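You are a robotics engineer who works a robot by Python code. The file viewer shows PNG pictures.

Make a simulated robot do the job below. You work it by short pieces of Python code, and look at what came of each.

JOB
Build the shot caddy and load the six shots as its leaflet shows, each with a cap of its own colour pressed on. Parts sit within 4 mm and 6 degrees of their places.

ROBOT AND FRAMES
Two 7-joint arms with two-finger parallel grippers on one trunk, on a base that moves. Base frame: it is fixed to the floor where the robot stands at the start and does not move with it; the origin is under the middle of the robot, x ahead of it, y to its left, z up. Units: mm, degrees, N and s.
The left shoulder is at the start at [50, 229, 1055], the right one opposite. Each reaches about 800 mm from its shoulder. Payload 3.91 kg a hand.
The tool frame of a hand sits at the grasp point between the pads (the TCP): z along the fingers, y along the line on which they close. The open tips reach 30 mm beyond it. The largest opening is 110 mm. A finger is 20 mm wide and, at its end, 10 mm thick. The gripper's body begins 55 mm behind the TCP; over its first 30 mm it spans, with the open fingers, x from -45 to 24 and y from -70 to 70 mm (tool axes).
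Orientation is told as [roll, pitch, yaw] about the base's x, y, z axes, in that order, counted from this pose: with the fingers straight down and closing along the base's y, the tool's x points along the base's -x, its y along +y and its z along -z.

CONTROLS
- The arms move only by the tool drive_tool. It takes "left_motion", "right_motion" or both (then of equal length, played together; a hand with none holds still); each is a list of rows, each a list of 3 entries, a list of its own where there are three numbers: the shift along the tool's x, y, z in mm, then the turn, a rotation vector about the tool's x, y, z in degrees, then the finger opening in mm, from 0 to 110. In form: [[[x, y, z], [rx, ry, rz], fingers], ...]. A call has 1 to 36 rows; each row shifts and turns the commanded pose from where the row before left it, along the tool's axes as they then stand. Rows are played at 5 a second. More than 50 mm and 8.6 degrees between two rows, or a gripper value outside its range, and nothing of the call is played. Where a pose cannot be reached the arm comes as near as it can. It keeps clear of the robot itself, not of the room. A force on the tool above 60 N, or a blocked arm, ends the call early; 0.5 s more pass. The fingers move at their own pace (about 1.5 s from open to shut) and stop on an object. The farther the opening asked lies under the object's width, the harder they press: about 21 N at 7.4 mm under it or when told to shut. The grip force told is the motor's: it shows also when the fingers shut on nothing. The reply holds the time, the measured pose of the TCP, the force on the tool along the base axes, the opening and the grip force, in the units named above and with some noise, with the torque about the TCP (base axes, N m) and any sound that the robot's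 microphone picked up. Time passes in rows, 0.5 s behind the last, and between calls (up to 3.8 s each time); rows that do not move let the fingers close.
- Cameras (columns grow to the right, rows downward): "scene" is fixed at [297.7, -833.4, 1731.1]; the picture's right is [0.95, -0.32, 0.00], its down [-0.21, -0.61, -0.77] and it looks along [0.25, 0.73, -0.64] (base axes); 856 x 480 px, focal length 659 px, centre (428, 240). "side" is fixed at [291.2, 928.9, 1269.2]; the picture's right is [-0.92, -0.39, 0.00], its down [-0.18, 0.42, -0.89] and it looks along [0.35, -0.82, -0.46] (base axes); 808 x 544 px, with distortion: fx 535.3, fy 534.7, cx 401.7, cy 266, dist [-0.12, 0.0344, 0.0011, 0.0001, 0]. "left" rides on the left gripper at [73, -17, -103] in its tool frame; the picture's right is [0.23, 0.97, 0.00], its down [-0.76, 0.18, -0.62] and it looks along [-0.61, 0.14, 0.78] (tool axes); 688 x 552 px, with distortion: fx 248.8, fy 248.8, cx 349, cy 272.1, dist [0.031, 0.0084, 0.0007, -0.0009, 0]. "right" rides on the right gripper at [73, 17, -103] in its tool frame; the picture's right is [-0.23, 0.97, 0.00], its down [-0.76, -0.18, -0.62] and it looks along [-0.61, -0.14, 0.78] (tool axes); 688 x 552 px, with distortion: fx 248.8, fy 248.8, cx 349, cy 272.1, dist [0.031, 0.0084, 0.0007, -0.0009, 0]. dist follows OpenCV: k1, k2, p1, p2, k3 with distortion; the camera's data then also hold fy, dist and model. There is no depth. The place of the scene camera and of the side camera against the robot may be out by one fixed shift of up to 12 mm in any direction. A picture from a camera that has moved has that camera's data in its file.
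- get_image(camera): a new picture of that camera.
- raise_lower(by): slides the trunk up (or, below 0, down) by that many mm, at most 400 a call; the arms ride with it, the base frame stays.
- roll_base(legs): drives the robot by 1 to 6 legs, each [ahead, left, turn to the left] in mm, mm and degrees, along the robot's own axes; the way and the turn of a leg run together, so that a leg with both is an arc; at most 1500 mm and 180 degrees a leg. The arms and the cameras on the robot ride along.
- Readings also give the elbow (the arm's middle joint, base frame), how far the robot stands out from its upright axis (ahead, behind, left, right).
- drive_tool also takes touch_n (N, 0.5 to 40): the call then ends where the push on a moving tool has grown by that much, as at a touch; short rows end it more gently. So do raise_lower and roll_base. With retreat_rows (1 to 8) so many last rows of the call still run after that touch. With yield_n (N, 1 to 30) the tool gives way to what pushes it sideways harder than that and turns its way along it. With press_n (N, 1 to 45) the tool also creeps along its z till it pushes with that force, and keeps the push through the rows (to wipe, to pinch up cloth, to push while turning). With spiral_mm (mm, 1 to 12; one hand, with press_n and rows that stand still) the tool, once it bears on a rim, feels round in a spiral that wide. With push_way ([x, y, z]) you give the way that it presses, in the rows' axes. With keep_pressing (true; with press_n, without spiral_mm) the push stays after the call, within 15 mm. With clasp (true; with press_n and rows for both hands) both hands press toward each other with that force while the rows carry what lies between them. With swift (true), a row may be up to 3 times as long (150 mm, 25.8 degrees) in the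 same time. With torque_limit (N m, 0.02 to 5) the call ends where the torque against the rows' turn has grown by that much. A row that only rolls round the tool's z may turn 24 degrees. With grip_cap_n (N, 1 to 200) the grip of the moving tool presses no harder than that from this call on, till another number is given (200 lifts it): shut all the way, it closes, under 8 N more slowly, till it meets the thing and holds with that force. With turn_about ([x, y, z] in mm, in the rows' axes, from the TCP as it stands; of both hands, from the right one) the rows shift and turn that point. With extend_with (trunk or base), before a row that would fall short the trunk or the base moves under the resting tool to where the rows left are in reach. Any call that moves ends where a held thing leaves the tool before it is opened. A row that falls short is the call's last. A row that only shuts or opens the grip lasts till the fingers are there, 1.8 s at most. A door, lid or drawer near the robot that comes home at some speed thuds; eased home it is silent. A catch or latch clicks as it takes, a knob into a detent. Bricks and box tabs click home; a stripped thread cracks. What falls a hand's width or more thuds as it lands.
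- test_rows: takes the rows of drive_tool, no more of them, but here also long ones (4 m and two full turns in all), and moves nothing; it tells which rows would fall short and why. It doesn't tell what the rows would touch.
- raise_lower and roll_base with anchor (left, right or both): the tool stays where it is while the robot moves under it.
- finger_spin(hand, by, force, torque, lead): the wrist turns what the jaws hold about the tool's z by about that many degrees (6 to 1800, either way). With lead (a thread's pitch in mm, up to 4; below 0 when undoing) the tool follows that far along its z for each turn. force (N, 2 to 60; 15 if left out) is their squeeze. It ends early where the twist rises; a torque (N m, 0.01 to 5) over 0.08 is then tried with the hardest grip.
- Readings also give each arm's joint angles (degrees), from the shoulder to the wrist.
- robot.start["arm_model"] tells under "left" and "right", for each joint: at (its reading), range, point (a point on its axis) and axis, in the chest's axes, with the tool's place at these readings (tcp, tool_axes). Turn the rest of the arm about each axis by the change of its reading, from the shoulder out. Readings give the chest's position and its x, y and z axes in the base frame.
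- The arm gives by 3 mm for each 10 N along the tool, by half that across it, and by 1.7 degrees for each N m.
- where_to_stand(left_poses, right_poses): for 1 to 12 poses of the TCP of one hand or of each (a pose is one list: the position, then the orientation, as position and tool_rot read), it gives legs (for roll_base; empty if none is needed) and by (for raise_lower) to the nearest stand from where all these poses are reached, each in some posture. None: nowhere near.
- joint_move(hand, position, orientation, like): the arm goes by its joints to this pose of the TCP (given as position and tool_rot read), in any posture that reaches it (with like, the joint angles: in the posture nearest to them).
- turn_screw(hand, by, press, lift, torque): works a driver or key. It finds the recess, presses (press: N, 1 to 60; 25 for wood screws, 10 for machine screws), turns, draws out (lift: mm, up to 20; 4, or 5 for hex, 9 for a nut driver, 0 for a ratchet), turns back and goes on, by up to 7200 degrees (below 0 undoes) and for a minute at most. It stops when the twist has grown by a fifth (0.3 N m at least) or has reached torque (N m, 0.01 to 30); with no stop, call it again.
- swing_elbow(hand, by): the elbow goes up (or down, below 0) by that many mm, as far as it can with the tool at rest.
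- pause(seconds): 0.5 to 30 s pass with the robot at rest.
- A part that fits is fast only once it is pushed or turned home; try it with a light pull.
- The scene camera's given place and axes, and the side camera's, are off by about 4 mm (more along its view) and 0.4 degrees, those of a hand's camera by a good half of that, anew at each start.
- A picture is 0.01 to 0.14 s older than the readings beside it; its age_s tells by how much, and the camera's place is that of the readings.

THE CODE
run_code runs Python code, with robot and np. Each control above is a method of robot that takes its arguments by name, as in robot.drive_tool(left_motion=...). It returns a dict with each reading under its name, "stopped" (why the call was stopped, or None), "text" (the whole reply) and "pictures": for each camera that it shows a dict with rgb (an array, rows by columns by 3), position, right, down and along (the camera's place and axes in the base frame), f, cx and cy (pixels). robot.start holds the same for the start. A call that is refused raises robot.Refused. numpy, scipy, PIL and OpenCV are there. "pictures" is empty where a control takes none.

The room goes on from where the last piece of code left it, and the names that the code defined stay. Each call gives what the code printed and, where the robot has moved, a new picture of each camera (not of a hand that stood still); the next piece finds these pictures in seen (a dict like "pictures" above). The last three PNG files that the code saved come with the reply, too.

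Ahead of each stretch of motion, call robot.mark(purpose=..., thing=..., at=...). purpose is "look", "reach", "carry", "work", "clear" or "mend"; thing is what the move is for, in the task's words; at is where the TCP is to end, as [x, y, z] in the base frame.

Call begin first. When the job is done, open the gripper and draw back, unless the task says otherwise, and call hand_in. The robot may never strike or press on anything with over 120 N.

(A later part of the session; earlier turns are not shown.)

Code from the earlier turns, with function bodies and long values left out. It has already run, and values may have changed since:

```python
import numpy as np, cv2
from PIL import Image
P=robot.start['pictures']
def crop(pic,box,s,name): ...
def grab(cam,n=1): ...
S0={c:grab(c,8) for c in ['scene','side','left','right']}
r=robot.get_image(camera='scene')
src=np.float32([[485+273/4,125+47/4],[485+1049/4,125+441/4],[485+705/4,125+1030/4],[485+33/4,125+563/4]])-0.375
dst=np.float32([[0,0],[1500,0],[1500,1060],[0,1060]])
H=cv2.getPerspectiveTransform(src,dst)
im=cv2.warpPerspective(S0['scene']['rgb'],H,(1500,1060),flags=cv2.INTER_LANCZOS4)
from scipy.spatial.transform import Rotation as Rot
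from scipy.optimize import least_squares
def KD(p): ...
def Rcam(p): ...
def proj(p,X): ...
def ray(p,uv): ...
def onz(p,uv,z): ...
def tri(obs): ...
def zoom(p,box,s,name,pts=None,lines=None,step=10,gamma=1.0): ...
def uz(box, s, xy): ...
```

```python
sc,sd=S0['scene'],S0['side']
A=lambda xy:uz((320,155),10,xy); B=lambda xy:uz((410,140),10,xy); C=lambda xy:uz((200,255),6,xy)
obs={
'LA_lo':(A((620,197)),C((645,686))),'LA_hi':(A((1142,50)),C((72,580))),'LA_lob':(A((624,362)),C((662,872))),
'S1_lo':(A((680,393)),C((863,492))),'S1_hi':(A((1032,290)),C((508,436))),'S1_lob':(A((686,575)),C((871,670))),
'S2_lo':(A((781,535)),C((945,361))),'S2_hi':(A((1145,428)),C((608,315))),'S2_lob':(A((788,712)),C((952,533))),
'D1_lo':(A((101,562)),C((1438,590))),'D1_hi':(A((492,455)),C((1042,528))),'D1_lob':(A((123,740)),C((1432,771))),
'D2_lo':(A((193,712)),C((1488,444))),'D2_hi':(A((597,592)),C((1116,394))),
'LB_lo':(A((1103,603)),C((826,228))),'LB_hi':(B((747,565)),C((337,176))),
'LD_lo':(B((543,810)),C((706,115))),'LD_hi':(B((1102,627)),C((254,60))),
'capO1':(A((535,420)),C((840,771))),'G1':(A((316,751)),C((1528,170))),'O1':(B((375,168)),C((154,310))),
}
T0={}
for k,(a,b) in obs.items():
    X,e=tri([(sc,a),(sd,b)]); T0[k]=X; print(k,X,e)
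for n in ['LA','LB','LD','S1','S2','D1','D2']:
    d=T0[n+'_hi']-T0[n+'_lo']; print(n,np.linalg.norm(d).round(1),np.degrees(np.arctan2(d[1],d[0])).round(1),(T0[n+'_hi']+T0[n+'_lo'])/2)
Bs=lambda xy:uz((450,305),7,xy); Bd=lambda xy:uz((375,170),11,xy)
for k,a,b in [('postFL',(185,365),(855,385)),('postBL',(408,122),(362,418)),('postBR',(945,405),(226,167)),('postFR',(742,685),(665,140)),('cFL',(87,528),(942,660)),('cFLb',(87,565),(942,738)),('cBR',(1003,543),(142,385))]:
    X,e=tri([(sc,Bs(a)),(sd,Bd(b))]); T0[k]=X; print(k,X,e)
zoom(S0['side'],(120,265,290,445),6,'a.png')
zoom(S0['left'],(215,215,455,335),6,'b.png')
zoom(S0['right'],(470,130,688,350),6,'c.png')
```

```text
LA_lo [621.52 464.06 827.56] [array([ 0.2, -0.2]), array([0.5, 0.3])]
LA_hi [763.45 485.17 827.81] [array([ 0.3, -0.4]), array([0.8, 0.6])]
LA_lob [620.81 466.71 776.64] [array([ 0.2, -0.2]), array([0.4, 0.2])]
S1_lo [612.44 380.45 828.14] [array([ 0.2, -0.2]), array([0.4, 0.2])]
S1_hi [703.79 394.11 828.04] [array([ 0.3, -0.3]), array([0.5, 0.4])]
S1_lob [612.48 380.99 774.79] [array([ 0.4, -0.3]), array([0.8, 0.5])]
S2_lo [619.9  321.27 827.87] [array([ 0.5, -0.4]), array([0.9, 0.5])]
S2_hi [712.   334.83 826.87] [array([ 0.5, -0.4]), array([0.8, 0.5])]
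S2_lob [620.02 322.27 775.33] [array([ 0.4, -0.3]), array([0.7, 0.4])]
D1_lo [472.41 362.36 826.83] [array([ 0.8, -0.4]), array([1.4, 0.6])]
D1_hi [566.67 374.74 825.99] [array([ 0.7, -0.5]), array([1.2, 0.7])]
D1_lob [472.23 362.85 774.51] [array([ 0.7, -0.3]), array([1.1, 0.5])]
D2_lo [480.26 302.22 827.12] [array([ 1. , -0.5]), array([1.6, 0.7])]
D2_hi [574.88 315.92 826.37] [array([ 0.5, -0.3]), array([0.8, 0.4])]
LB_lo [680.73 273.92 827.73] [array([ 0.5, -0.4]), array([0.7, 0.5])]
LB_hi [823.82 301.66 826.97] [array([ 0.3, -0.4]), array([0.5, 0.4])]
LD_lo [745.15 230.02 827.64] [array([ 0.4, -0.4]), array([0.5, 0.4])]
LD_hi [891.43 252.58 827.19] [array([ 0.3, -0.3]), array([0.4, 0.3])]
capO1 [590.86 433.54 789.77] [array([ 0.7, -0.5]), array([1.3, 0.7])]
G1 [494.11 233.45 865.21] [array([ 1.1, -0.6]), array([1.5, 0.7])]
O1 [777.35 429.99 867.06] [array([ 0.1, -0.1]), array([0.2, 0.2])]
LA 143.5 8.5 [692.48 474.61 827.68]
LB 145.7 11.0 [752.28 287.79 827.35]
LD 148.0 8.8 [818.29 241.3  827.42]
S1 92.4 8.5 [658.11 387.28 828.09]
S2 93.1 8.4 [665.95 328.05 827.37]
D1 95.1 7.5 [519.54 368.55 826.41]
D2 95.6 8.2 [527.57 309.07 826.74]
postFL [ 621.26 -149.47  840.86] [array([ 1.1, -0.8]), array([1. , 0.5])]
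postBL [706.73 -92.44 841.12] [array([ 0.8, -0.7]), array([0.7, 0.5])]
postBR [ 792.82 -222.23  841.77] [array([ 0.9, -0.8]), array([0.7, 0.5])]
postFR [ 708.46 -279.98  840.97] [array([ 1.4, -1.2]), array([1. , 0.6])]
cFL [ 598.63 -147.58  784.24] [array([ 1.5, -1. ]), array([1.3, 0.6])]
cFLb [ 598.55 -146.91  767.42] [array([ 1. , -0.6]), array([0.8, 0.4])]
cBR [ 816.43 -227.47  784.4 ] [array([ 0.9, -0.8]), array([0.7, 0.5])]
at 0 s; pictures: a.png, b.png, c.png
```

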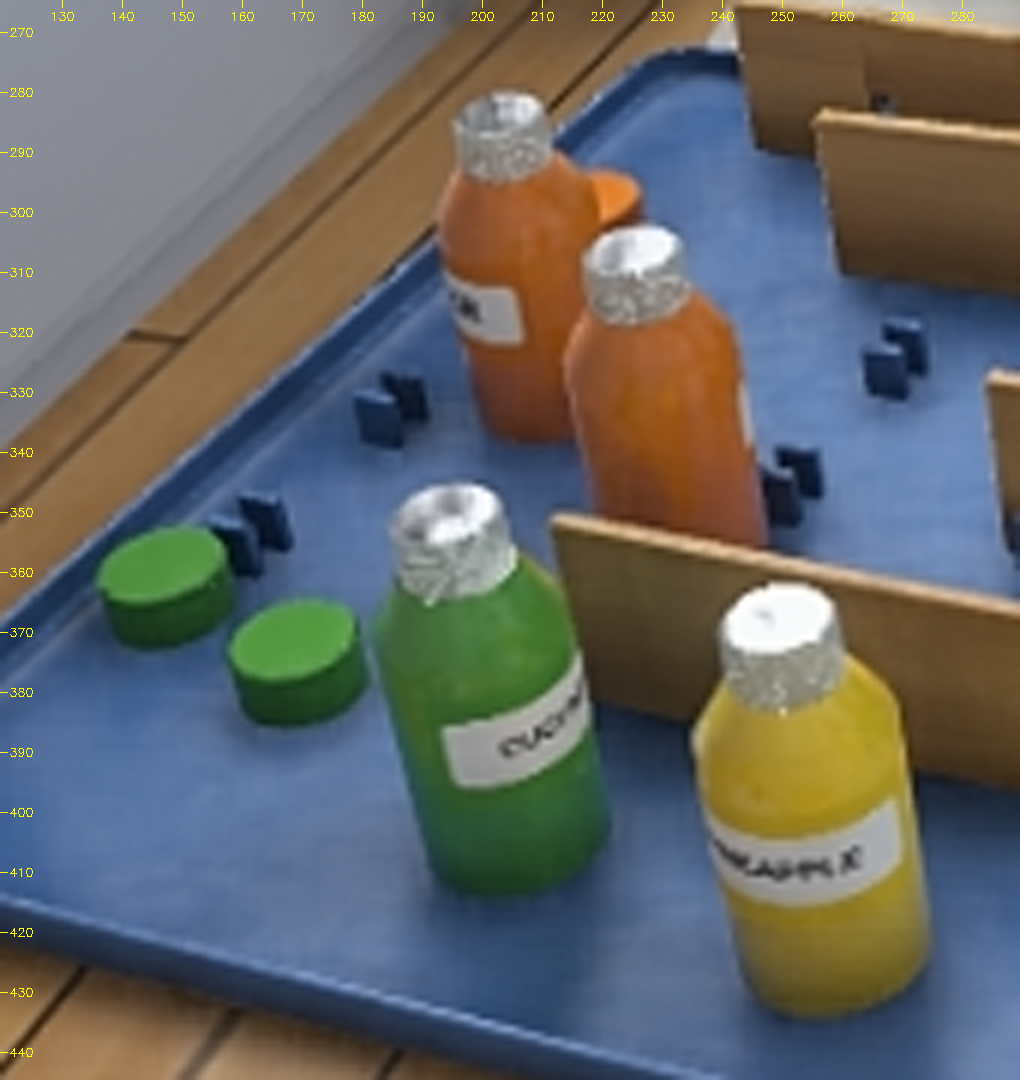

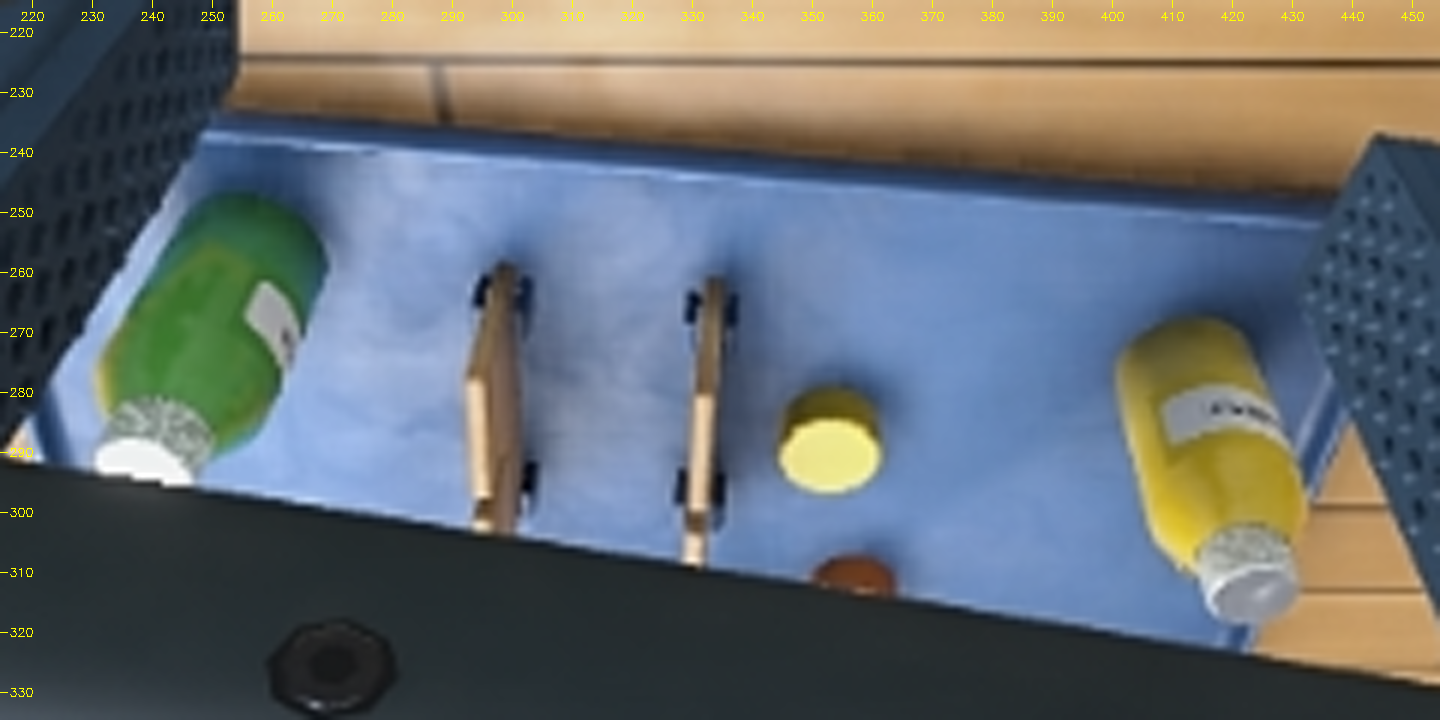

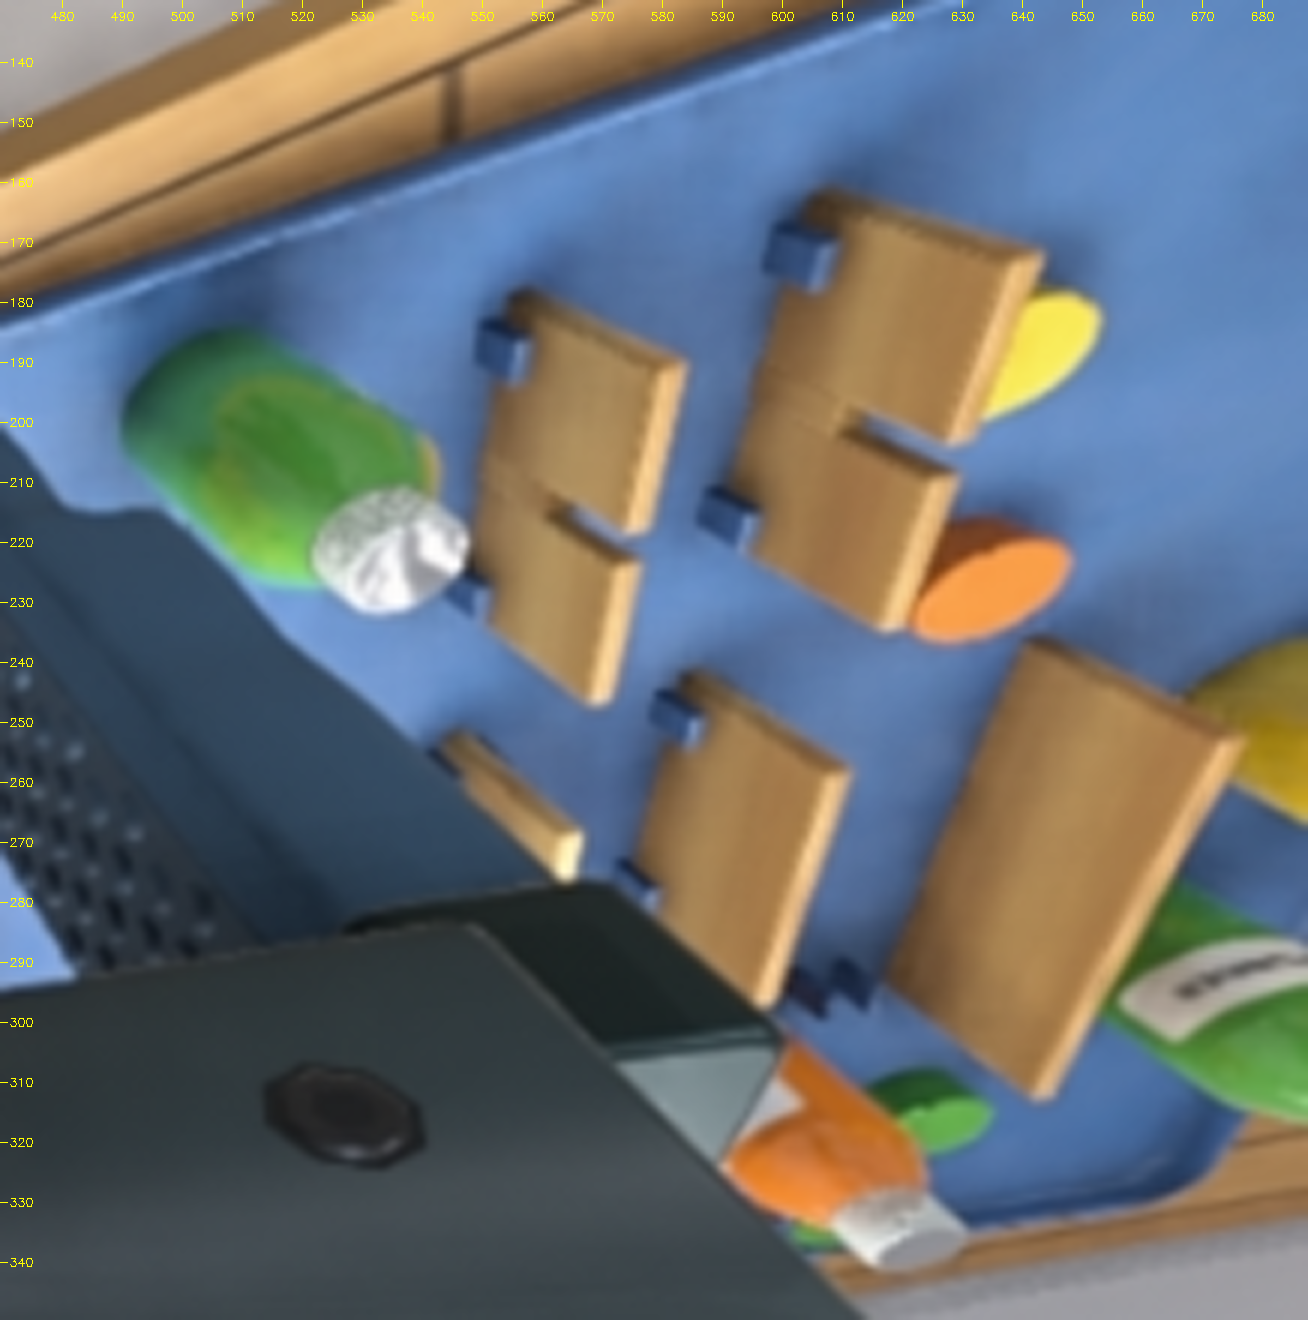

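```python
D_=lambda xy:uz((120,265),6,xy)
b5=lambda xy:uz((295,125),5,xy); c3=lambda xy:uz((70,250),3,xy)
for k,a,b in [('O2',B((730,196)),D_((502,113))),('G2',b5((631,65)),D_((447,514))),('Y2',b5((463,97)),D_((779,618))),('Y1',b5((103,187)),c3((982,442))),('capY1',b5((219,265)),c3((817,597))),('capG1',B((452,222)),D_((294,640))),('capG2',B((652,205)),D_((163,566))),('capO2',B((1012,592)),D_((597,197)))]:
    X,e=tri([(sc,a),(sd,b)]); T0[k]=X; print(k,X,e)
print('capY2',onz(sd,C((1165,781)),790))
print('table edge',onz(sd,[(494,540),(502,260),(504,125)],768),onz(sc,[(345,300),(460,478),(182,82)],768))
print('leaflet',[tri([(sc,a),(sd,b)]) for a,b in [((553,137),(241,145)),((747,235),(288,101)),((493,266),(331,274))]])
lf,rt=S0['left'],S0['right']
print('knee L',tri([(lf,(262,42)),(sd,(592,490))]), 'knee R',tri([(rt,(265,48)),(sd,(601,410))]))
for nm,ps in [('far cap',[[890,330,810,0,0,0]]),('caddy',[[707,-186,850,0,0,34]]),('LA',[[692,474,835,0,0,8]]),('both',[[692,474,835,0,0,8],[750,-157,850,0,0,-56]])]:
    try:
        r=robot.where_to_stand(left_poses=ps); print(nm,r['text'])
    except Exception as e: print(nm,e)
zoom(sd,(540,250,808,544),4,'a.png',step=20)
zoom(lf,(0,0,688,260),2,'b.png',step=50)
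zoom(sc,(100,150,480,480),3,'c.png',step=50)
```

```text
O2 [853.37 390.26 867.57] [array([ 0.1, -0.2]), array([0.2, 0.2])]
G2 [744.49 532.17 867.36] [array([ 0.1, -0.1]), array([0.2, 0.2])]
Y2 [657.1  531.65 866.85] [array([ 0.3, -0.3]), array([0.7, 0.5])]
Y1 [472.62 508.89 866.81] [array([ 0.6, -0.3]), array([1.2, 0.6])]
capY1 [529.87 538.78 790.51] [array([ 0.8, -0.5]), array([1.9, 1. ])]
capG1 [830.02 511.41 790.45] [array([ 0.1, -0.2]), array([0.3, 0.2])]
capG2 [882.49 502.79 790.07] [array([ 0.1, -0.2]), array([0.3, 0.3])]
capO2 [899.99 315.54 790.66] [array([ 0.1, -0.1]), array([0.1, 0.1])]
capY2 [[523.22 407.05 790.  ]]
table edge [[  337.57   572.09   768.  ]
 [  484.56   -67.75   768.  ]
 [  773.03 -1331.44   768.  ]] [[ 446.53  131.6   768.  ]
 [ 527.55 -317.12  768.  ]
 [ 180.11 1258.58  768.  ]]
leaflet [(array([ 913.93,  186.66, 1031.4 ]), [array([-0.2,  0.4]), array([-0.3, -0.4])]), (array([1074.55, -201.56, 1032.9 ]), [array([-0.2,  0.3]), array([-0.1, -0.2])]), (array([777.37, 129.51, 769.71]), [array([ 0.8, -0.8]), array([1. , 0.7])])]
knee L (array([216.72, 137.23, 407.8 ]), [array([-0.1,  1. ]), array([0.8, 0.3])]) knee R (array([ 209.02, -164.94,  361.98]), [array([2.2, 6.1]), array([4.4, 0.6])])
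far cap legs: [[150.0, 0.0, 0.0], [0.0, 0.0, -60.0]]
by: 0.0
caddy legs: [[225.0, -300.0, 0.0]]
by: 0.0
LA legs: [[150.0, 0.0, 0.0], [0.0, 0.0, -30.0]]
by: 0.0
both legs: [[150.0, 0.0, 0.0], [0.0, 0.0, -60.0]]
by: 0.0
at 0 s; pictures: scene, side, a.png, b.png, c.png
```

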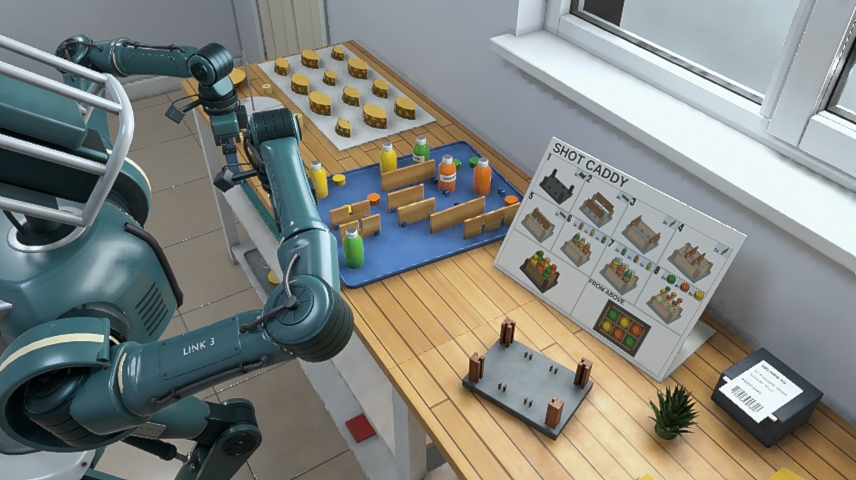

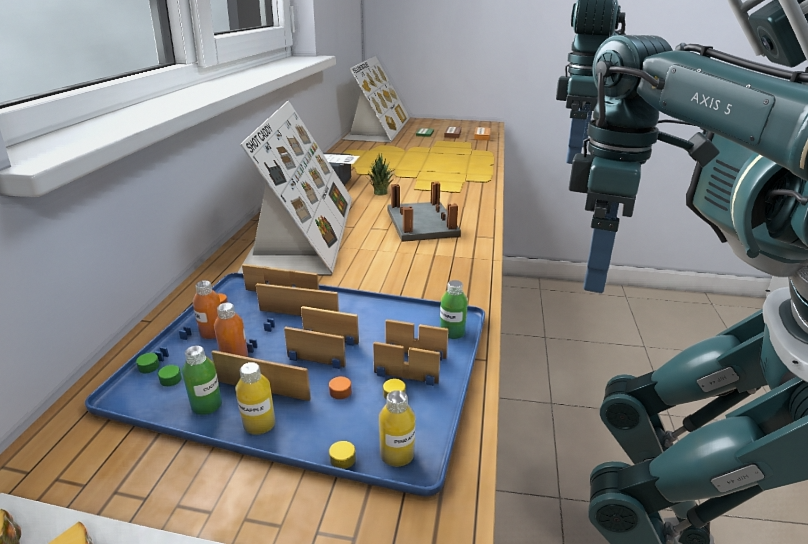

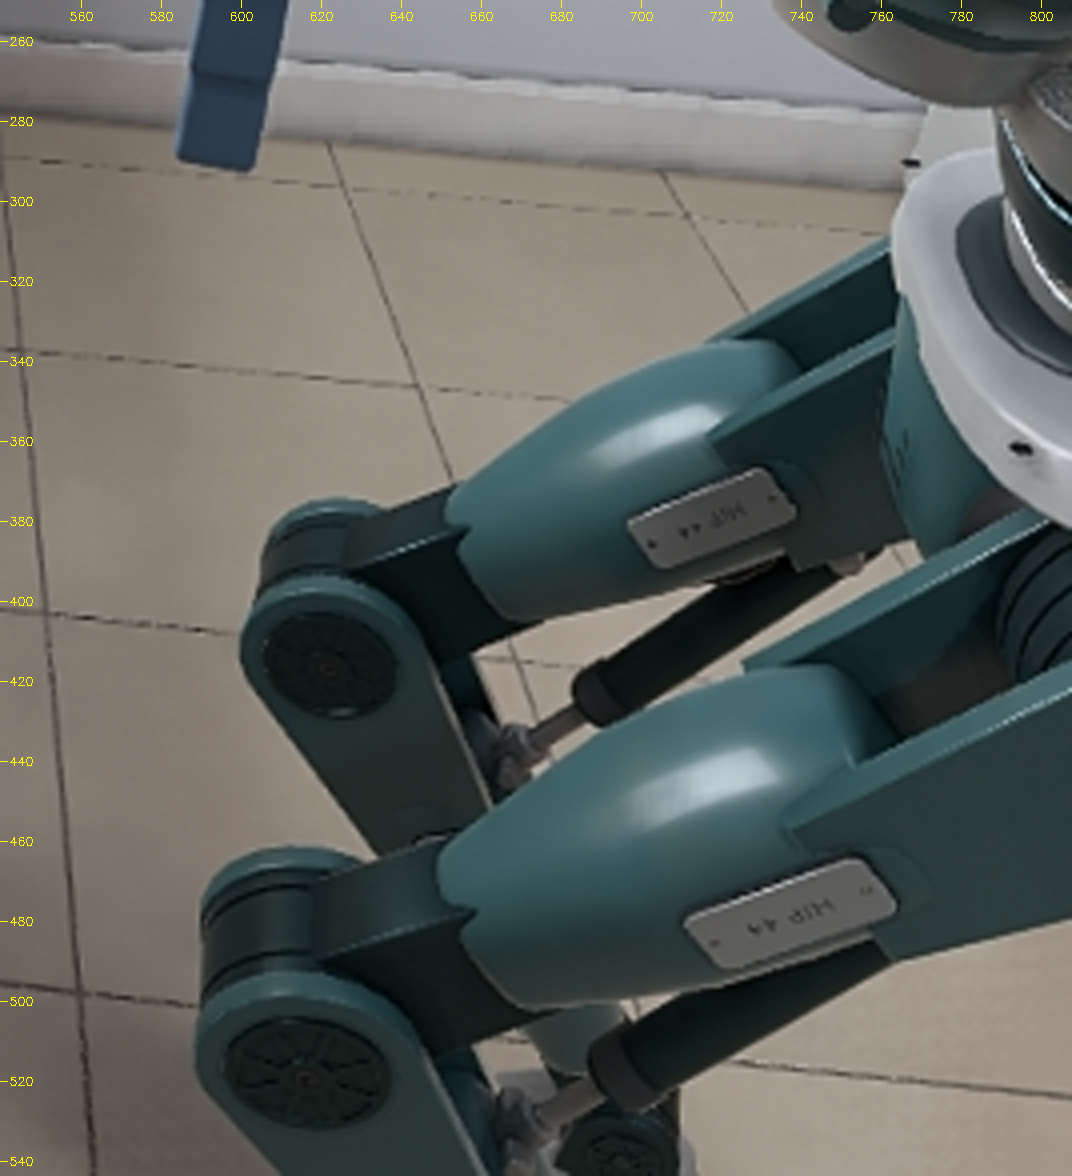

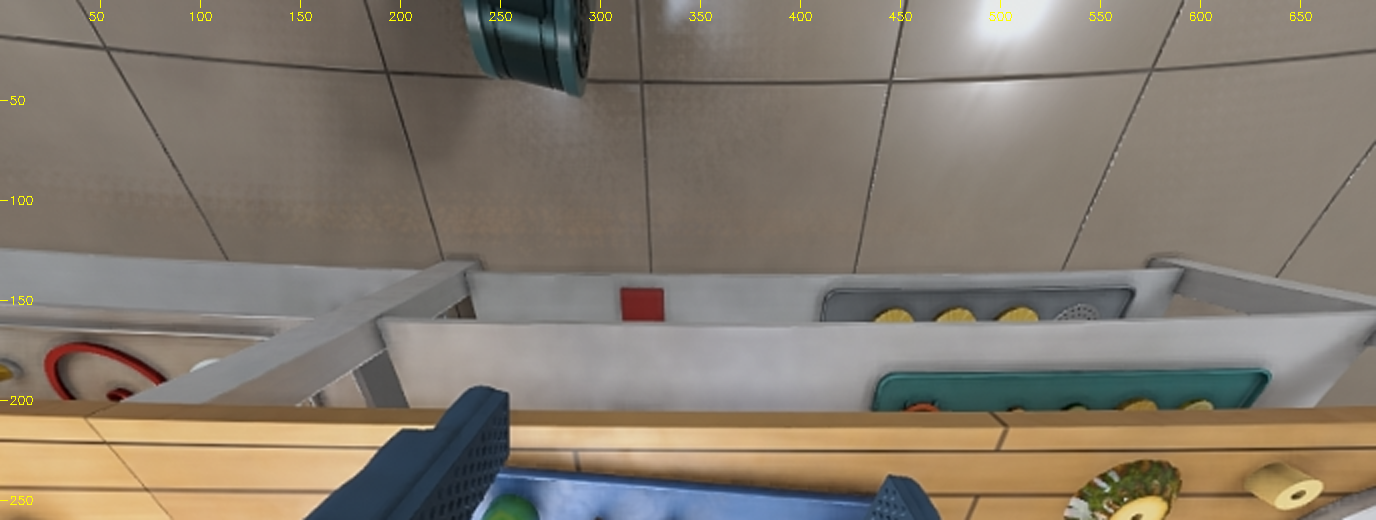

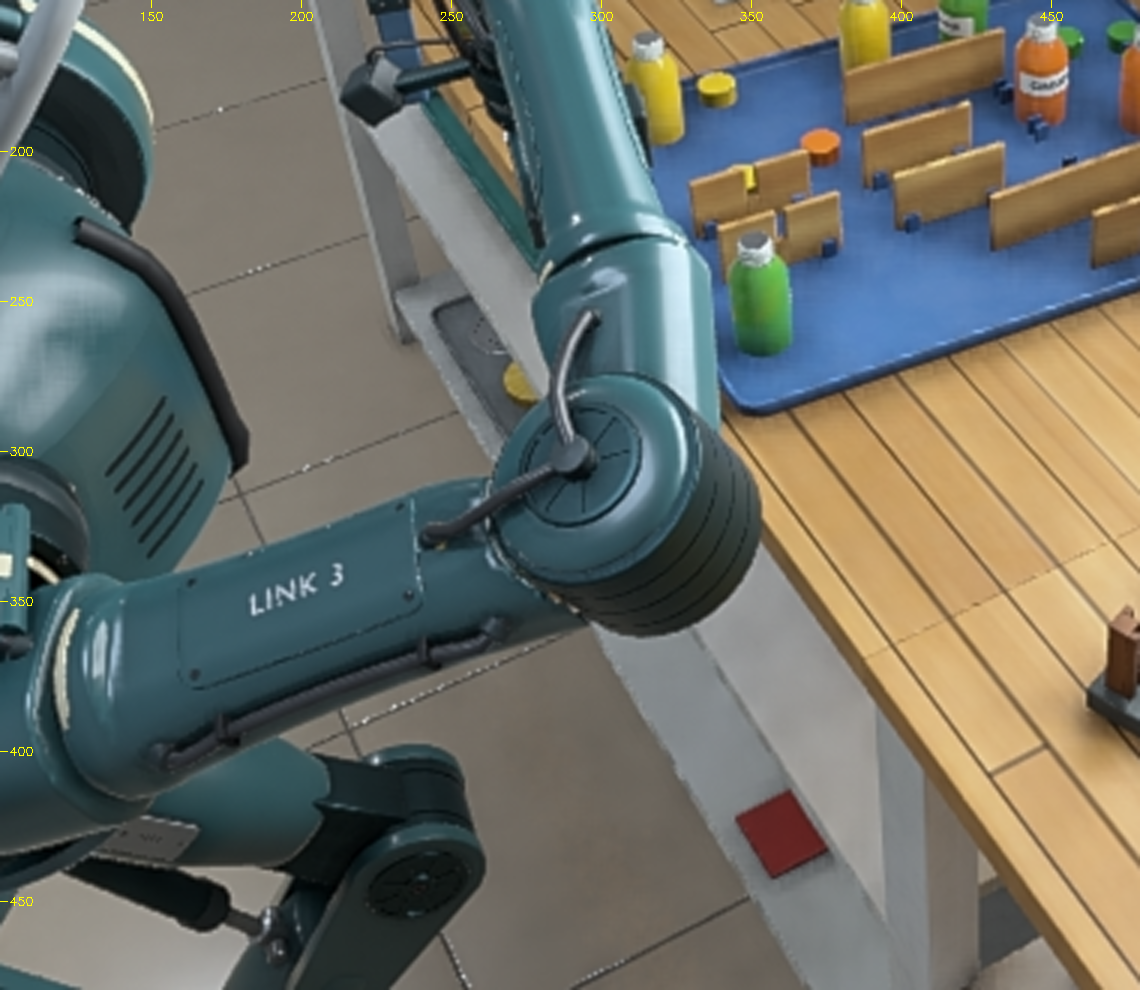

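```python
def onplane(p,uv,n,d):
    r=ray(p,uv); o=np.array(p['position'],float); n=np.array(n,float)
    return o+r*((d-o@n)/(r@n))[:,None]
nT=np.array([0.9748,0.2231,0])
print('leg foot L cam',onz(lf,[(231,128),(240,130),(577,128)],0), onz(lf,[(231,128),(240,130),(577,128)],0)@nT)
print('leg foot R cam',onz(rt,[(335,143)],0), onz(rt,[(335,143)],0)@nT)
X,e=tri([(lf,(321,152)),(rt,(429,114)),(sc,(360,428))]);print('red',X,e,X@nT)
print('low shelf edge',onz(lf,[(321,136),(450,135)],X[2])@nT)
X,e=tri([(lf,(190,159)),(rt,(343,171))]);print('mid shelf corner',X,e,X@nT)
print('table edge',onz(lf,[(100,203),(400,207),(600,205)],768)@nT)
print('L knee hub',onplane(sd,[(616,519),(693,540),(589,512)],[0,1,0],175),'R knee inner hub',onplane(sd,[(621,416)],[0,1,0],-100))
print('R knee outer hub',onplane(sc,[(239,444)],[0,1,0],-175))
print('knee edges', onz(lf,[(232,10),(293,44),(296,20)],400), onz(rt,[(224,10),(243,52),(288,42)],400))
print('chest front',onplane(sc,[(182,300),(160,238)],[0,1,0],-60),onplane(sd,[(688,205),(760,275),(763,310)],[0,1,0],40))
R0=np.diag([-1.,1,-1])
def Rtool(rpy): return Rot.from_euler('xyz',rpy,degrees=True).as_matrix()@R0
# gripper body seen in left cam
pl=np.array(robot.start['left_position'])
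tl=lambda X:(X-pl)@R0
print('rail',tl(onplane(lf,[(83,350),(140,283),(556,352),(599,415),(100,365)],[1,0,0],pl[0]-24)))
AM=robot.start['arm_model']
def fk(h,q):
    m=AM[h]; R=np.eye(3); t=np.zeros(3); pts=[]
    for i in range(7):
        a=np.array(m['axis'][i]);a/=np.linalg.norm(a);p=np.array(m['point'][i])
        pts.append(R@p+t)
        Ri=Rot.from_rotvec(a*np.radians(q[i]-m['at'][i])).as_matrix()
        t=R@(p-Ri@p)+t; R=R@Ri
    return R@np.array(m['tcp'])+t,R@np.array(m['tool_axes']).T,np.array(pts)
for e in [2,10,20,30,40,60,144]:
    q=np.array(AM['left']['at']);q[3]=e;_,_,pts=fk('left',q);print(e,np.linalg.norm(pts[5]-pts[1]))
print(fk('left',[0,0,0,0,0,0,0]))
zoom(sd,(545,0,700,300),4,'a.png',step=20)
zoom(sc,(150,30,330,220),6,'b.png',step=20)
```

```text
leg foot L cam [[ 489.26  -83.85    0.  ]
 [ 487.78  -50.72    0.  ]
 [ 195.16 1215.59    0.  ]] [458.23 464.17 461.44]
leg foot R cam [[489.75 -93.29   0.  ]] [456.6]
red [464.37 270.38 108.46] [array([-0.7,  0. ]), array([1.7, 1.2]), array([-1.5,  1.7])] 512.9929417039837
low shelf edge [460.5  456.83]
mid shelf corner [494.37 -52.5  393.64] [array([-0. , -0.1]), array([0. , 0.1])] 470.2008706334578
table edge [435.06 435.55 434.35]
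L knee hub [[165.32 175.   390.  ]
 [ 25.44 175.   392.45]
 [216.12 175.   387.74]] R knee inner hub [[ 177.58 -100.    411.34]]
R knee outer hub [[ 206.48 -175.    815.35]]
knee edges [[185.    79.75 400.  ]
 [202.4  198.14 400.  ]
 [167.04 201.56 400.  ]] [[ 134.68 -212.96  400.  ]
 [ 197.95 -207.32  400.  ]
 [ 204.53 -103.32  400.  ]]
chest front [[ 176.44  -60.   1036.98]
 [ 175.09  -60.   1156.67]] [[172.8   40.   977.81]
 [ 39.01  40.   879.35]
 [ 16.96  40.   818.02]]
rail [[ 24.   -52.63 -77.87]
 [ 24.   -54.34 -60.63]
 [ 24.    56.07 -61.94]
 [ 24.    54.19 -78.5 ]
 [ 24.   -48.51 -80.26]]
2 610.5889778031446
10 611.1456517534556
20 607.656656484025
30 599.5442974476169
40 586.8703671397168
60 548.2579954662828
144 226.68673491866045
(array([  50.12,  228.89, -799.98]), array([[-1., -0.,  0.],
       [-0.,  1.,  0.],
       [-0.,  0., -1.]]), array([[  50.  ,  164.6 ,    0.  ],
       [  50.  ,  229.  ,    0.  ],
       [  50.04,  228.98,  -92.96],
       [  70.04,  228.94, -310.  ],
       [  50.04,  228.97, -405.97],
       [  50.04,  228.94, -609.98],
       [  50.03,  228.94, -664.98]]))
at 0 s; pictures: a.png, b.png
```

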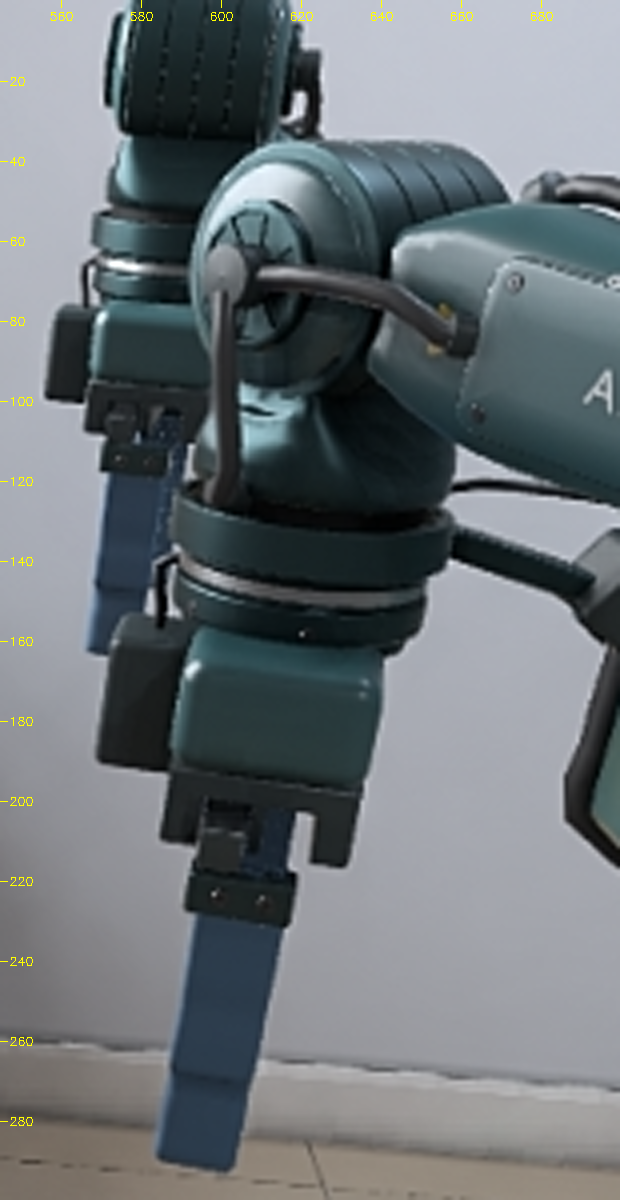

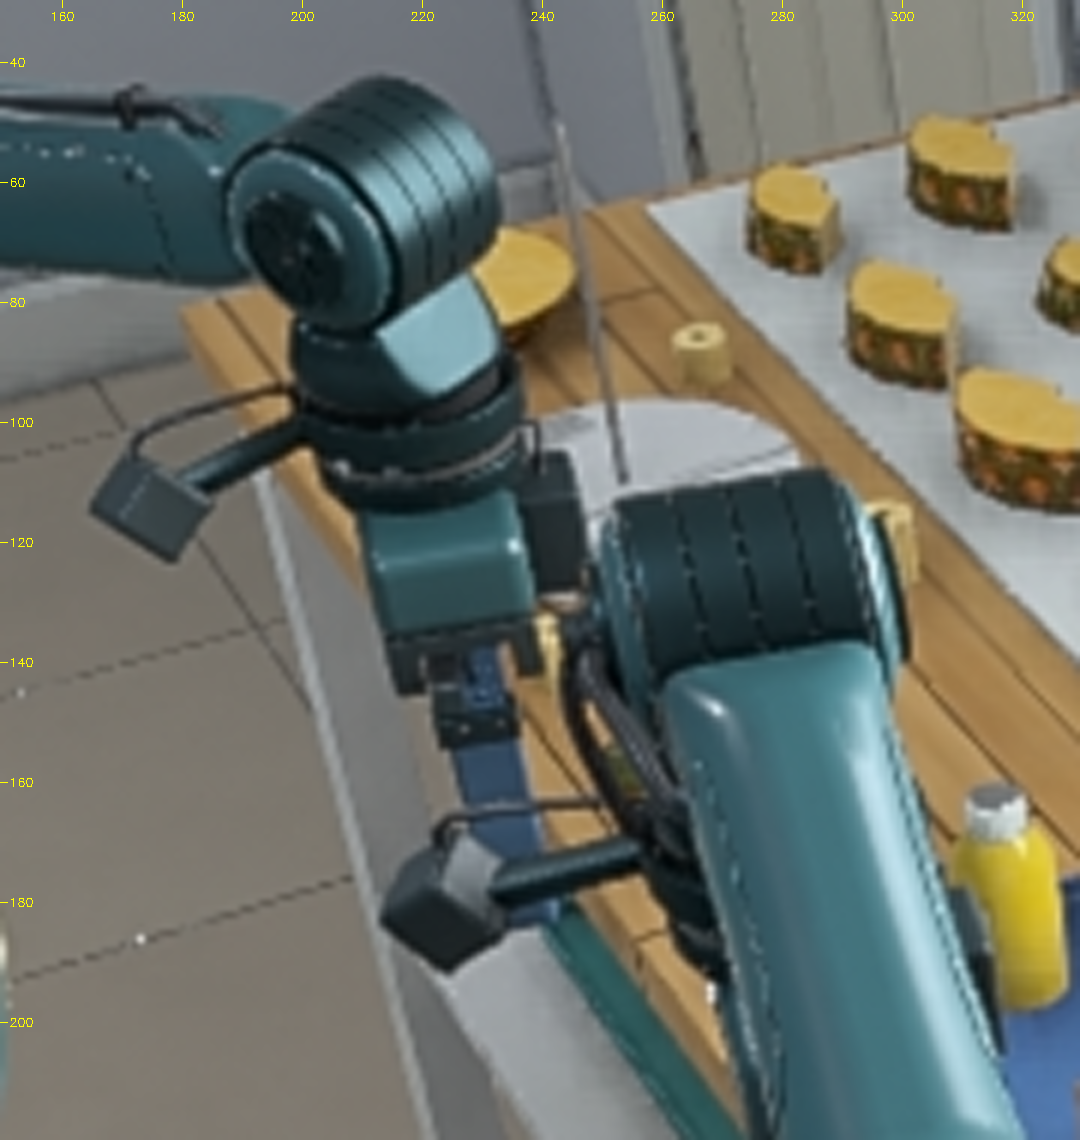

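```python
tT=np.array([-0.2231,0.9748,0])
for nm,ps in [('x950',[[950,330,810,0,0,0]]),('x1000',[[1000,330,810,0,0,0]]),('capG2',[[882,503,810,0,0,0]]),('capG2+c',[[882,503,810,0,0,0],[757,-214,910,0,0,0]]),
  ('panels',[[692,475,835,0,0,8],[818,241,835,0,0,8],[528,309,835,0,0,8],[750,-251,850,0,0,34],[750,-157,850,0,0,-56]]),
  ('bottles',[[744,532,885,0,0,8],[853,390,885,0,0,8],[494,233,885,0,0,8],[757,-214,950,0,0,0]])]:
    r=robot.where_to_stand(left_poses=ps); print(nm,r['text'].replace('\n',' '))
def Rz(a): return Rot.from_euler('z',a,degrees=True).as_matrix()
def ik(h,p,R,q0,w=0.02):
    rg=np.array(AM[h]['range'])
    def f(q):
        a,b,_=fk(h,q); return np.r_[a-p,Rot.from_matrix(b@R.T).as_rotvec()*300,(q-q0)*w]
    s=least_squares(f,np.clip(q0,rg[:,0]+2.1,rg[:,1]-2.1),bounds=(rg[:,0]+2,rg[:,1]-2),max_nfev=40)
    return s.x,np.linalg.norm(s.fun[:6])
def trial(stand,cz,wps,q=None):
    c=np.array([stand[0],stand[1],cz]);Rb=Rz(stand[2]); q=np.array(AM['left']['at']) if q is None else q
    a,b,_=fk('left',q); cur=np.r_[Rb@a+c,stand[2]]
    for w in wps:
        w=np.array(w,float); n=int(np.linalg.norm(w[:3]-cur[:3])/50+abs(w[3]-cur[3])/20)+1; worst=0;dq=0
        for s in np.linspace(0,1,n+1)[1:]:
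            x=cur+(w-cur)*s; q1,e=ik('left',Rb.T@(x[:3]-c),Rb.T@Rtool([0,0,x[3]]),q); worst=max(worst,e);dq=max(dq,abs(q1-q).max());q=q1
        cur=w; print(w,q.round(0),'err',round(worst,1),'dq',round(dq),'elbow',(Rb@fk('left',q)[2][3]+c).round(0))
wps=[(692,475,900,8),(692,475,835,8),(650,100,950,-20),(664,-215,850,-56),(650,100,950,-20),(658,387,835,8),(650,100,950,20),(750,-251,850,34),(650,100,950,20),(528,309,835,8),(650,100,950,20),(744,532,885,8),(650,100,990,0),(473,509,885,8),(494,233,885,8),(900,316,810,8)]
for st in [(145,10,-45),(160,20,-60)]:
    print(st, 'sh',Rz(st[2])@[50,229,0]+[st[0],st[1],0],'knee n',(Rz(st[2])@[217,205,0]+[st[0],st[1],0])@nT); trial(st,1054,wps)
```

```text
x950 legs: None by: None
x1000 legs: None by: None
capG2 legs: None by: None
capG2+c legs: None by: None
panels legs: [[150.0, 0.0, 0.0], [0.0, 0.0, -60.0]] by: 0.0
bottles legs: None by: None
(145, 10, -45) sh [342.28 136.57   0.  ] knee n 432.56333903228017
[692. 475. 900.   8.] [ 60. 131. -84.  82. 112. -77.   2.] err 0.0 dq 25 elbow [ 402.  425. 1151.]
[692. 475. 835.   8.] [ 63. 128. -94.  82. 111. -68.   2.] err 0.0 dq 5 elbow [ 414.  429. 1131.]
[650. 100. 950. -20.] [ 50. 103. -38. 124. 104. -96.  51.] err 0.0 dq 10 elbow [ 535.  375. 1102.]
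[ 664. -215.  850.  -56.] [  67.   34.  -57.   85.   69. -107.   31.] err 0.0 dq 11 elbow [632.  74. 961.]
[650. 100. 950. -20.] [ 58. 101. -44. 124. 103. -99.  52.] err 0.0 dq 9 elbow [ 538.  375. 1090.]
[658. 387. 835.   8.] [ 66. 134. -91. 105. 102. -68.  22.] err 0.0 dq 9 elbow [ 382.  434. 1134.]
[650. 100. 950.  20.] [ 59. 101. -44. 124. 103. -99.  92.] err 0.0 dq 11 elbow [ 539.  375. 1088.]
[ 750. -251.  850.   34.] [  76.   25.  -62.   54.   66. -100.  102.] err 0.0 dq 15 elbow [623.  18. 995.]
[650. 100. 950.  20.] [  65.  100.  -50.  124.  102. -101.   92.] err 0.0 dq 15 elbow [ 541.  374. 1081.]
[528. 309. 835.   8.] [ 24. 145. -90. 136. 109. -26.  32.] err 20.7 dq 55 elbow [ 411.  343. 1276.]
[650. 100. 950.  20.] [  77.   98.  -61.  124.  101. -103.   93.] err 4.1 dq 54 elbow [ 544.  372. 1070.]
[744. 532. 885.   8.] [ 81. 116. -85.  53.  95. -90. -10.] err 0.0 dq 15 elbow [ 464.  422. 1074.]
[650. 100. 990.   0.] [  80.   95.  -55.  121.  105. -111.   74.] err 0.0 dq 15 elbow [ 555.  362. 1067.]
[473. 509. 885.   8.] [ 102.  145.  -80.   84.   79. -113.  -10.] err 99.4 dq 14 elbow [ 311.  442. 1007.]
[494. 233. 885.   8.] [ 107.  145.  -88.  142.   96. -109.   51.] err 106.9 dq 16 elbow [315. 438. 984.]
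[900. 316. 810.   8.] [  96.   81. -115.   39.  106.  -79.    9.] err 10.9 dq 24 elbow [ 604.  304. 1053.]
(160, 20, -60) sh [383.32  91.2    0.  ] knee n 420.19824247406467
[692. 475. 900.   8.] [ 108.  145.  -73.   77.   68. -113.   -7.] err 34.4 dq 25 elbow [435. 389. 983.]
[692. 475. 835.   8.] [ 123.  145.  -76.   75.   53. -113.  -13.] err 14.0 dq 8 elbow [448. 366. 925.]
[650. 100. 950. -20.] [ 105.  123.  -78.  133.  101. -113.   52.] err 36.3 dq 9 elbow [ 545.  354. 1019.]
[ 664. -215.  850.  -56.] [ 91.  62. -94. 102.  90. -87.  44.] err 0.0 dq 7 elbow [ 694.   84. 1056.]
[650. 100. 950. -20.] [ 103.  123.  -77.  133.  101. -112.   51.] err 0.0 dq 7 elbow [ 543.  356. 1024.]
[658. 387. 835.   8.] [ 115.  145.  -87.   90.   69. -113.   10.] err 62.2 dq 10 elbow [441. 379. 953.]
[650. 100. 950.  20.] [ 105.  123.  -78.  133.  101. -113.   92.] err 57.4 dq 14 elbow [ 545.  354. 1019.]
[ 750. -251.  850.   34.] [ 90.  55. -93.  77.  91. -87. 116.] err 0.0 dq 11 elbow [ 690.   43. 1054.]
[650. 100. 950.  20.] [ 103.  123.  -78.  133.  101. -112.   91.] err 0.0 dq 11 elbow [ 543.  356. 1023.]
[528. 309. 835.   8.] [  15.  145. -117.  135.  162.   -7.  -26.] err 74.0 dq 106 elbow [ 514.  250. 1287.]
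[650. 100. 950.  20.] [ 105.  123.  -78.  133.  101. -113.   92.] err 65.3 dq 105 elbow [ 545.  354. 1019.]
[744. 532. 885.   8.] [  99.  134.  -77.   50.   72. -101.  -19.] err 4.3 dq 17 elbow [ 488.  382. 1026.]
[650. 100. 990.   0.] [  92.  121.  -63.  130.  109. -113.   72.] err 1.7 dq 17 elbow [ 548.  355. 1057.]
[473. 509. 885.   8.] [ 143.  145.  -24.   73.  -11. -113.  -76.] err 183.0 dq 85 elbow [461. 326. 866.]
[494. 233. 885.   8.] [ 160.   25.   65.  142. -132.  -39.  -90.] err 67.1 dq 69 elbow [ 553.   92. 1314.]
[900. 316. 810.   8.] [ 133.   65.  110.   52. -148.  -62.  -29.] err 16.2 dq 19 elbow [ 677.  159. 1128.]
at 0 s; pictures: scene, side
```

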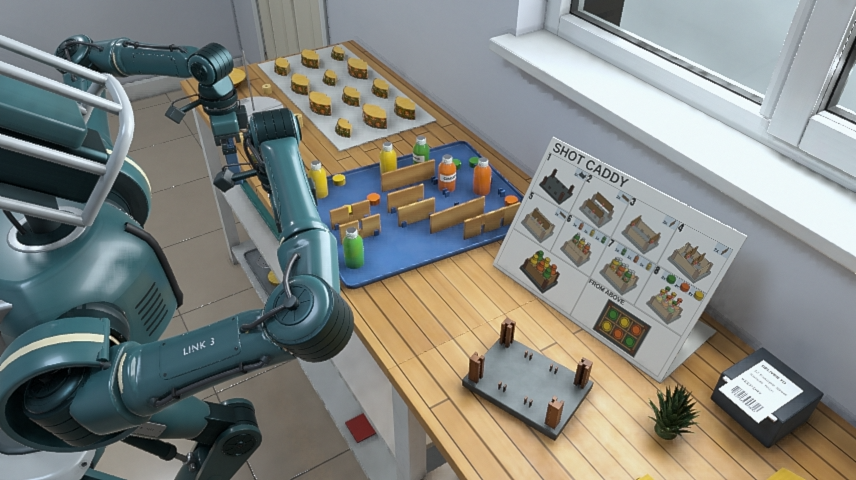

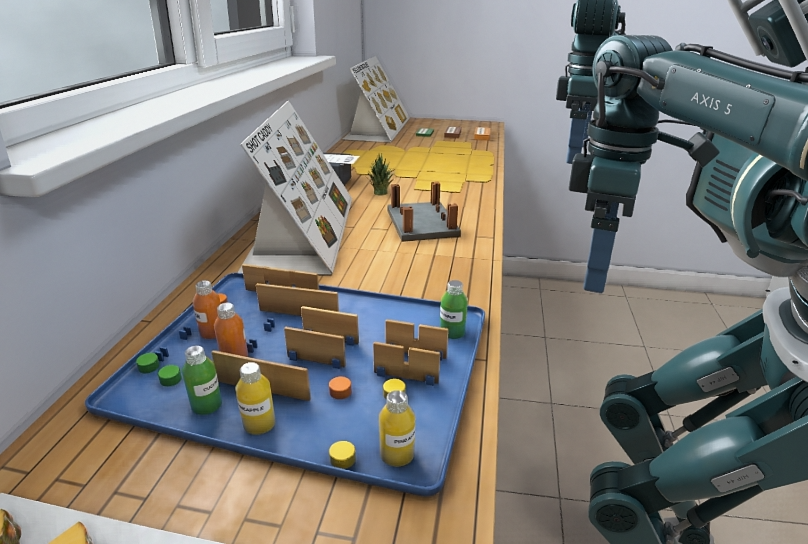

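```python
def axes0(h):
    m=AM[h];R=np.eye(3);o=[]
    for i in range(7):
        a=np.array(m['axis'][i]);a/=np.linalg.norm(a);o.append(R@a);R=R@Rot.from_rotvec(a*np.radians(-m['at'][i])).as_matrix()
    return np.array(o).round(2)
print(axes0('left'),axes0('right'))
q4s=np.linspace(8,144,137)
def wloc(q4):
    return np.array([20,0,-310.])+Rot.from_rotvec(np.outer(np.radians(np.atleast_1d(q4)),[0,-1,0])).apply([-20,0,-300.])
ds=np.linalg.norm(wloc(q4s),axis=1)
phis=np.radians(np.arange(-180,180,5.))
RG=np.array(AM['left']['range'])
def sols(p,R):
    W=p-190*R[:,2]-np.array([50,229,0]); d=np.linalg.norm(W)
    if d>ds[0] or d<ds[-1]: return None,d,None
    q4=np.interp(d,ds[::-1],q4s[::-1]); wl=wloc(q4)[0]
    ax=np.cross(wl,W);an=np.arctan2(np.linalg.norm(ax),wl@W)
    R3=Rot.from_rotvec(np.outer(phis,W/d))*Rot.from_rotvec(ax/np.linalg.norm(ax)*an)
    e=R3.as_euler('YXZ',degrees=True); q1,q2,q3=-e[:,0],e[:,1],e[:,2]
    wrap=lambda a:(a+180)%360-180
    Q=np.r_[np.c_[q1,q2,q3],np.c_[wrap(q1+180),wrap(180-q2),wrap(q3+180)]]
    R4=R3*Rot.from_rotvec([0,-np.radians(q4),0]); q6=np.degrees(np.arccos(np.clip(-R4.apply([0,0,1.])@R[:,2],-1,1)))
    Q=np.c_[Q,np.full(len(Q),q4),np.r_[q6,q6]]
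    E=R3.apply([20,0,-310.]);E=np.r_[E,E]
    m=np.min([Q[:,0]+66,170-Q[:,0],Q[:,1]+23,147-Q[:,1],147-abs(Q[:,2]),115-Q[:,4]],0)
    return Q,d,(m,E)
def margin(st,cz,w):
    Rb=Rz(st[2]);p=Rb.T@(np.array(w[:3],float)-[st[0],st[1],cz]);R=Rb.T@Rtool([0,0,0])
    Q,d,me=sols(p,R)
    if Q is None: return -99,d
    m,E=me; ok=(Q[:,2]<20)&(E[:,2]+cz>960)
    return (m[ok].max() if ok.any() else -50),d
items=dict(LA=(692,475,838),LB=(752,288,838),S1=(658,387,838),S2=(666,328,838),D1=(520,369,838),D2=(528,309,838),LD=(818,241,838),
 G1=(494,233,885),G2=(744,532,885),Y1=(473,509,885),Y2=(657,532,885),O1=(777,430,885),O2=(853,390,885),
 cY1=(530,539,810),cY2=(523,407,810),cO1=(591,434,810),cO2=(900,316,810),cG1=(830,511,810),cG2=(882,503,810),
 wallR=(750,-251,850),wallRup=(750,-251,920),BR=(757,-214,990),FR=(714,-243,990))
res=[]
for hd in range(-70,1,5):
    th=np.radians(hd-12.9); cn=445-(217*np.cos(th)+200*abs(np.sin(th)))
    for t in range(-160,141,20):
        c=cn*nT+t*tT
        for cz in [1054,1110]:
            st=(c[0],c[1],hd); bad=[]
            for k,w in items.items():
                m,d=margin(st,cz,w)
                if m<5 or d>600 or d<240: bad.append(k)
            if not any(b in bad for b in ['wallR','BR','FR']): res.append((len(bad),hd,t,cz,c[:2].round(),bad))
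res.sort(key=lambda r:r[0])
for r in res[:40]: print(r)
```

```text
[[ 0. -1.  0.]
 [ 1.  0.  0.]
 [-0.  0.  1.]
 [ 0. -1.  0.]
 [-0. -0.  1.]
 [ 0. -1. -0.]
 [-0. -0.  1.]] [[ 0. -1.  0.]
 [-1.  0. -0.]
 [ 0. -0. -1.]
 [ 0. -1. -0.]
 [ 0.  0. -1.]
 [ 0. -1. -0.]
 [ 0.  0. -1.]]
(2, -70, 20, 1054, array([210.,  69.]), ['D2', 'G1'])
(2, -70, 40, 1054, array([205.,  88.]), ['D2', 'G1'])
(2, -70, 60, 1054, array([201., 108.]), ['D2', 'G1'])
(2, -70, 60, 1110, array([201., 108.]), ['D2', 'G1'])
(2, -70, 80, 1110, array([196., 127.]), ['D2', 'G1'])
(2, -65, -20, 1054, array([203.,  26.]), ['G1', 'cG2'])
(2, -65, -20, 1110, array([203.,  26.]), ['G1', 'cG2'])
(2, -65, 0, 1110, array([199.,  46.]), ['G1', 'cG2'])
(2, -60, -20, 1110, array([190.,  23.]), ['G1', 'cG2'])
(2, -60, 60, 1110, array([172., 101.]), ['D2', 'G1'])
(2, -55, -20, 1054, array([178.,  20.]), ['G1', 'cG2'])
(2, -55, 0, 1110, array([174.,  40.]), ['G1', 'cG2'])
(2, -50, 0, 1110, array([164.,  38.]), ['G1', 'cG2'])
(3, -70, -60, 1110, array([228.,  -9.]), ['G1', 'cG1', 'cG2'])
(3, -70, -40, 1110, array([223.,  10.]), ['G1', 'cG1', 'cG2'])
(3, -70, 0, 1054, array([214.,  49.]), ['G1', 'cY2', 'cG2'])
(3, -70, 0, 1110, array([214.,  49.]), ['G1', 'cY2', 'cG2'])
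(3, -70, 20, 1110, array([210.,  69.]), ['G1', 'cY2', 'cG2'])
(3, -70, 40, 1110, array([205.,  88.]), ['D2', 'G1', 'Y2'])
(3, -70, 140, 1110, array([183., 185.]), ['D1', 'D2', 'G1'])
(3, -65, -120, 1110, array([226., -71.]), ['G2', 'cG1', 'cG2'])
(3, -65, -60, 1054, array([212., -13.]), ['G1', 'cG1', 'cG2'])
(3, -65, -40, 1054, array([208.,   7.]), ['G1', 'cG1', 'cG2'])
(3, -65, 0, 1054, array([199.,  46.]), ['D2', 'G1', 'cG2'])
(3, -65, 20, 1054, array([194.,  65.]), ['D2', 'G1', 'cG2'])
(3, -65, 20, 1110, array([194.,  65.]), ['D2', 'G1', 'cG2'])
(3, -65, 40, 1054, array([190.,  84.]), ['D2', 'G1', 'cY1'])
(3, -65, 60, 1054, array([185., 104.]), ['D1', 'D2', 'G1'])
(3, -65, 80, 1110, array([181., 123.]), ['D1', 'D2', 'G1'])
(3, -65, 100, 1110, array([177., 143.]), ['D1', 'D2', 'G1'])
(3, -65, 120, 1110, array([172., 162.]), ['D1', 'D2', 'G1'])
(3, -60, -140, 1110, array([216., -94.]), ['G2', 'cG1', 'cG2'])
(3, -60, -80, 1054, array([203., -36.]), ['G1', 'cG1', 'cG2'])
(3, -60, -80, 1110, array([203., -36.]), ['G1', 'cG1', 'cG2'])
(3, -60, -60, 1054, array([199., -16.]), ['G1', 'cG1', 'cG2'])
(3, -60, -60, 1110, array([199., -16.]), ['G1', 'cG1', 'cG2'])
(3, -60, -40, 1054, array([194.,   3.]), ['G1', 'cG1', 'cG2'])
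(3, -60, -40, 1110, array([194.,   3.]), ['G1', 'cG1', 'cG2'])
(3, -60, -20, 1054, array([190.,  23.]), ['G1', 'cY1', 'cG2'])
(3, -60, 20, 1054, array([181.,  62.]), ['D2', 'G1', 'cG2'])
at 0 s; pictures: none, as the robot has not moved
```

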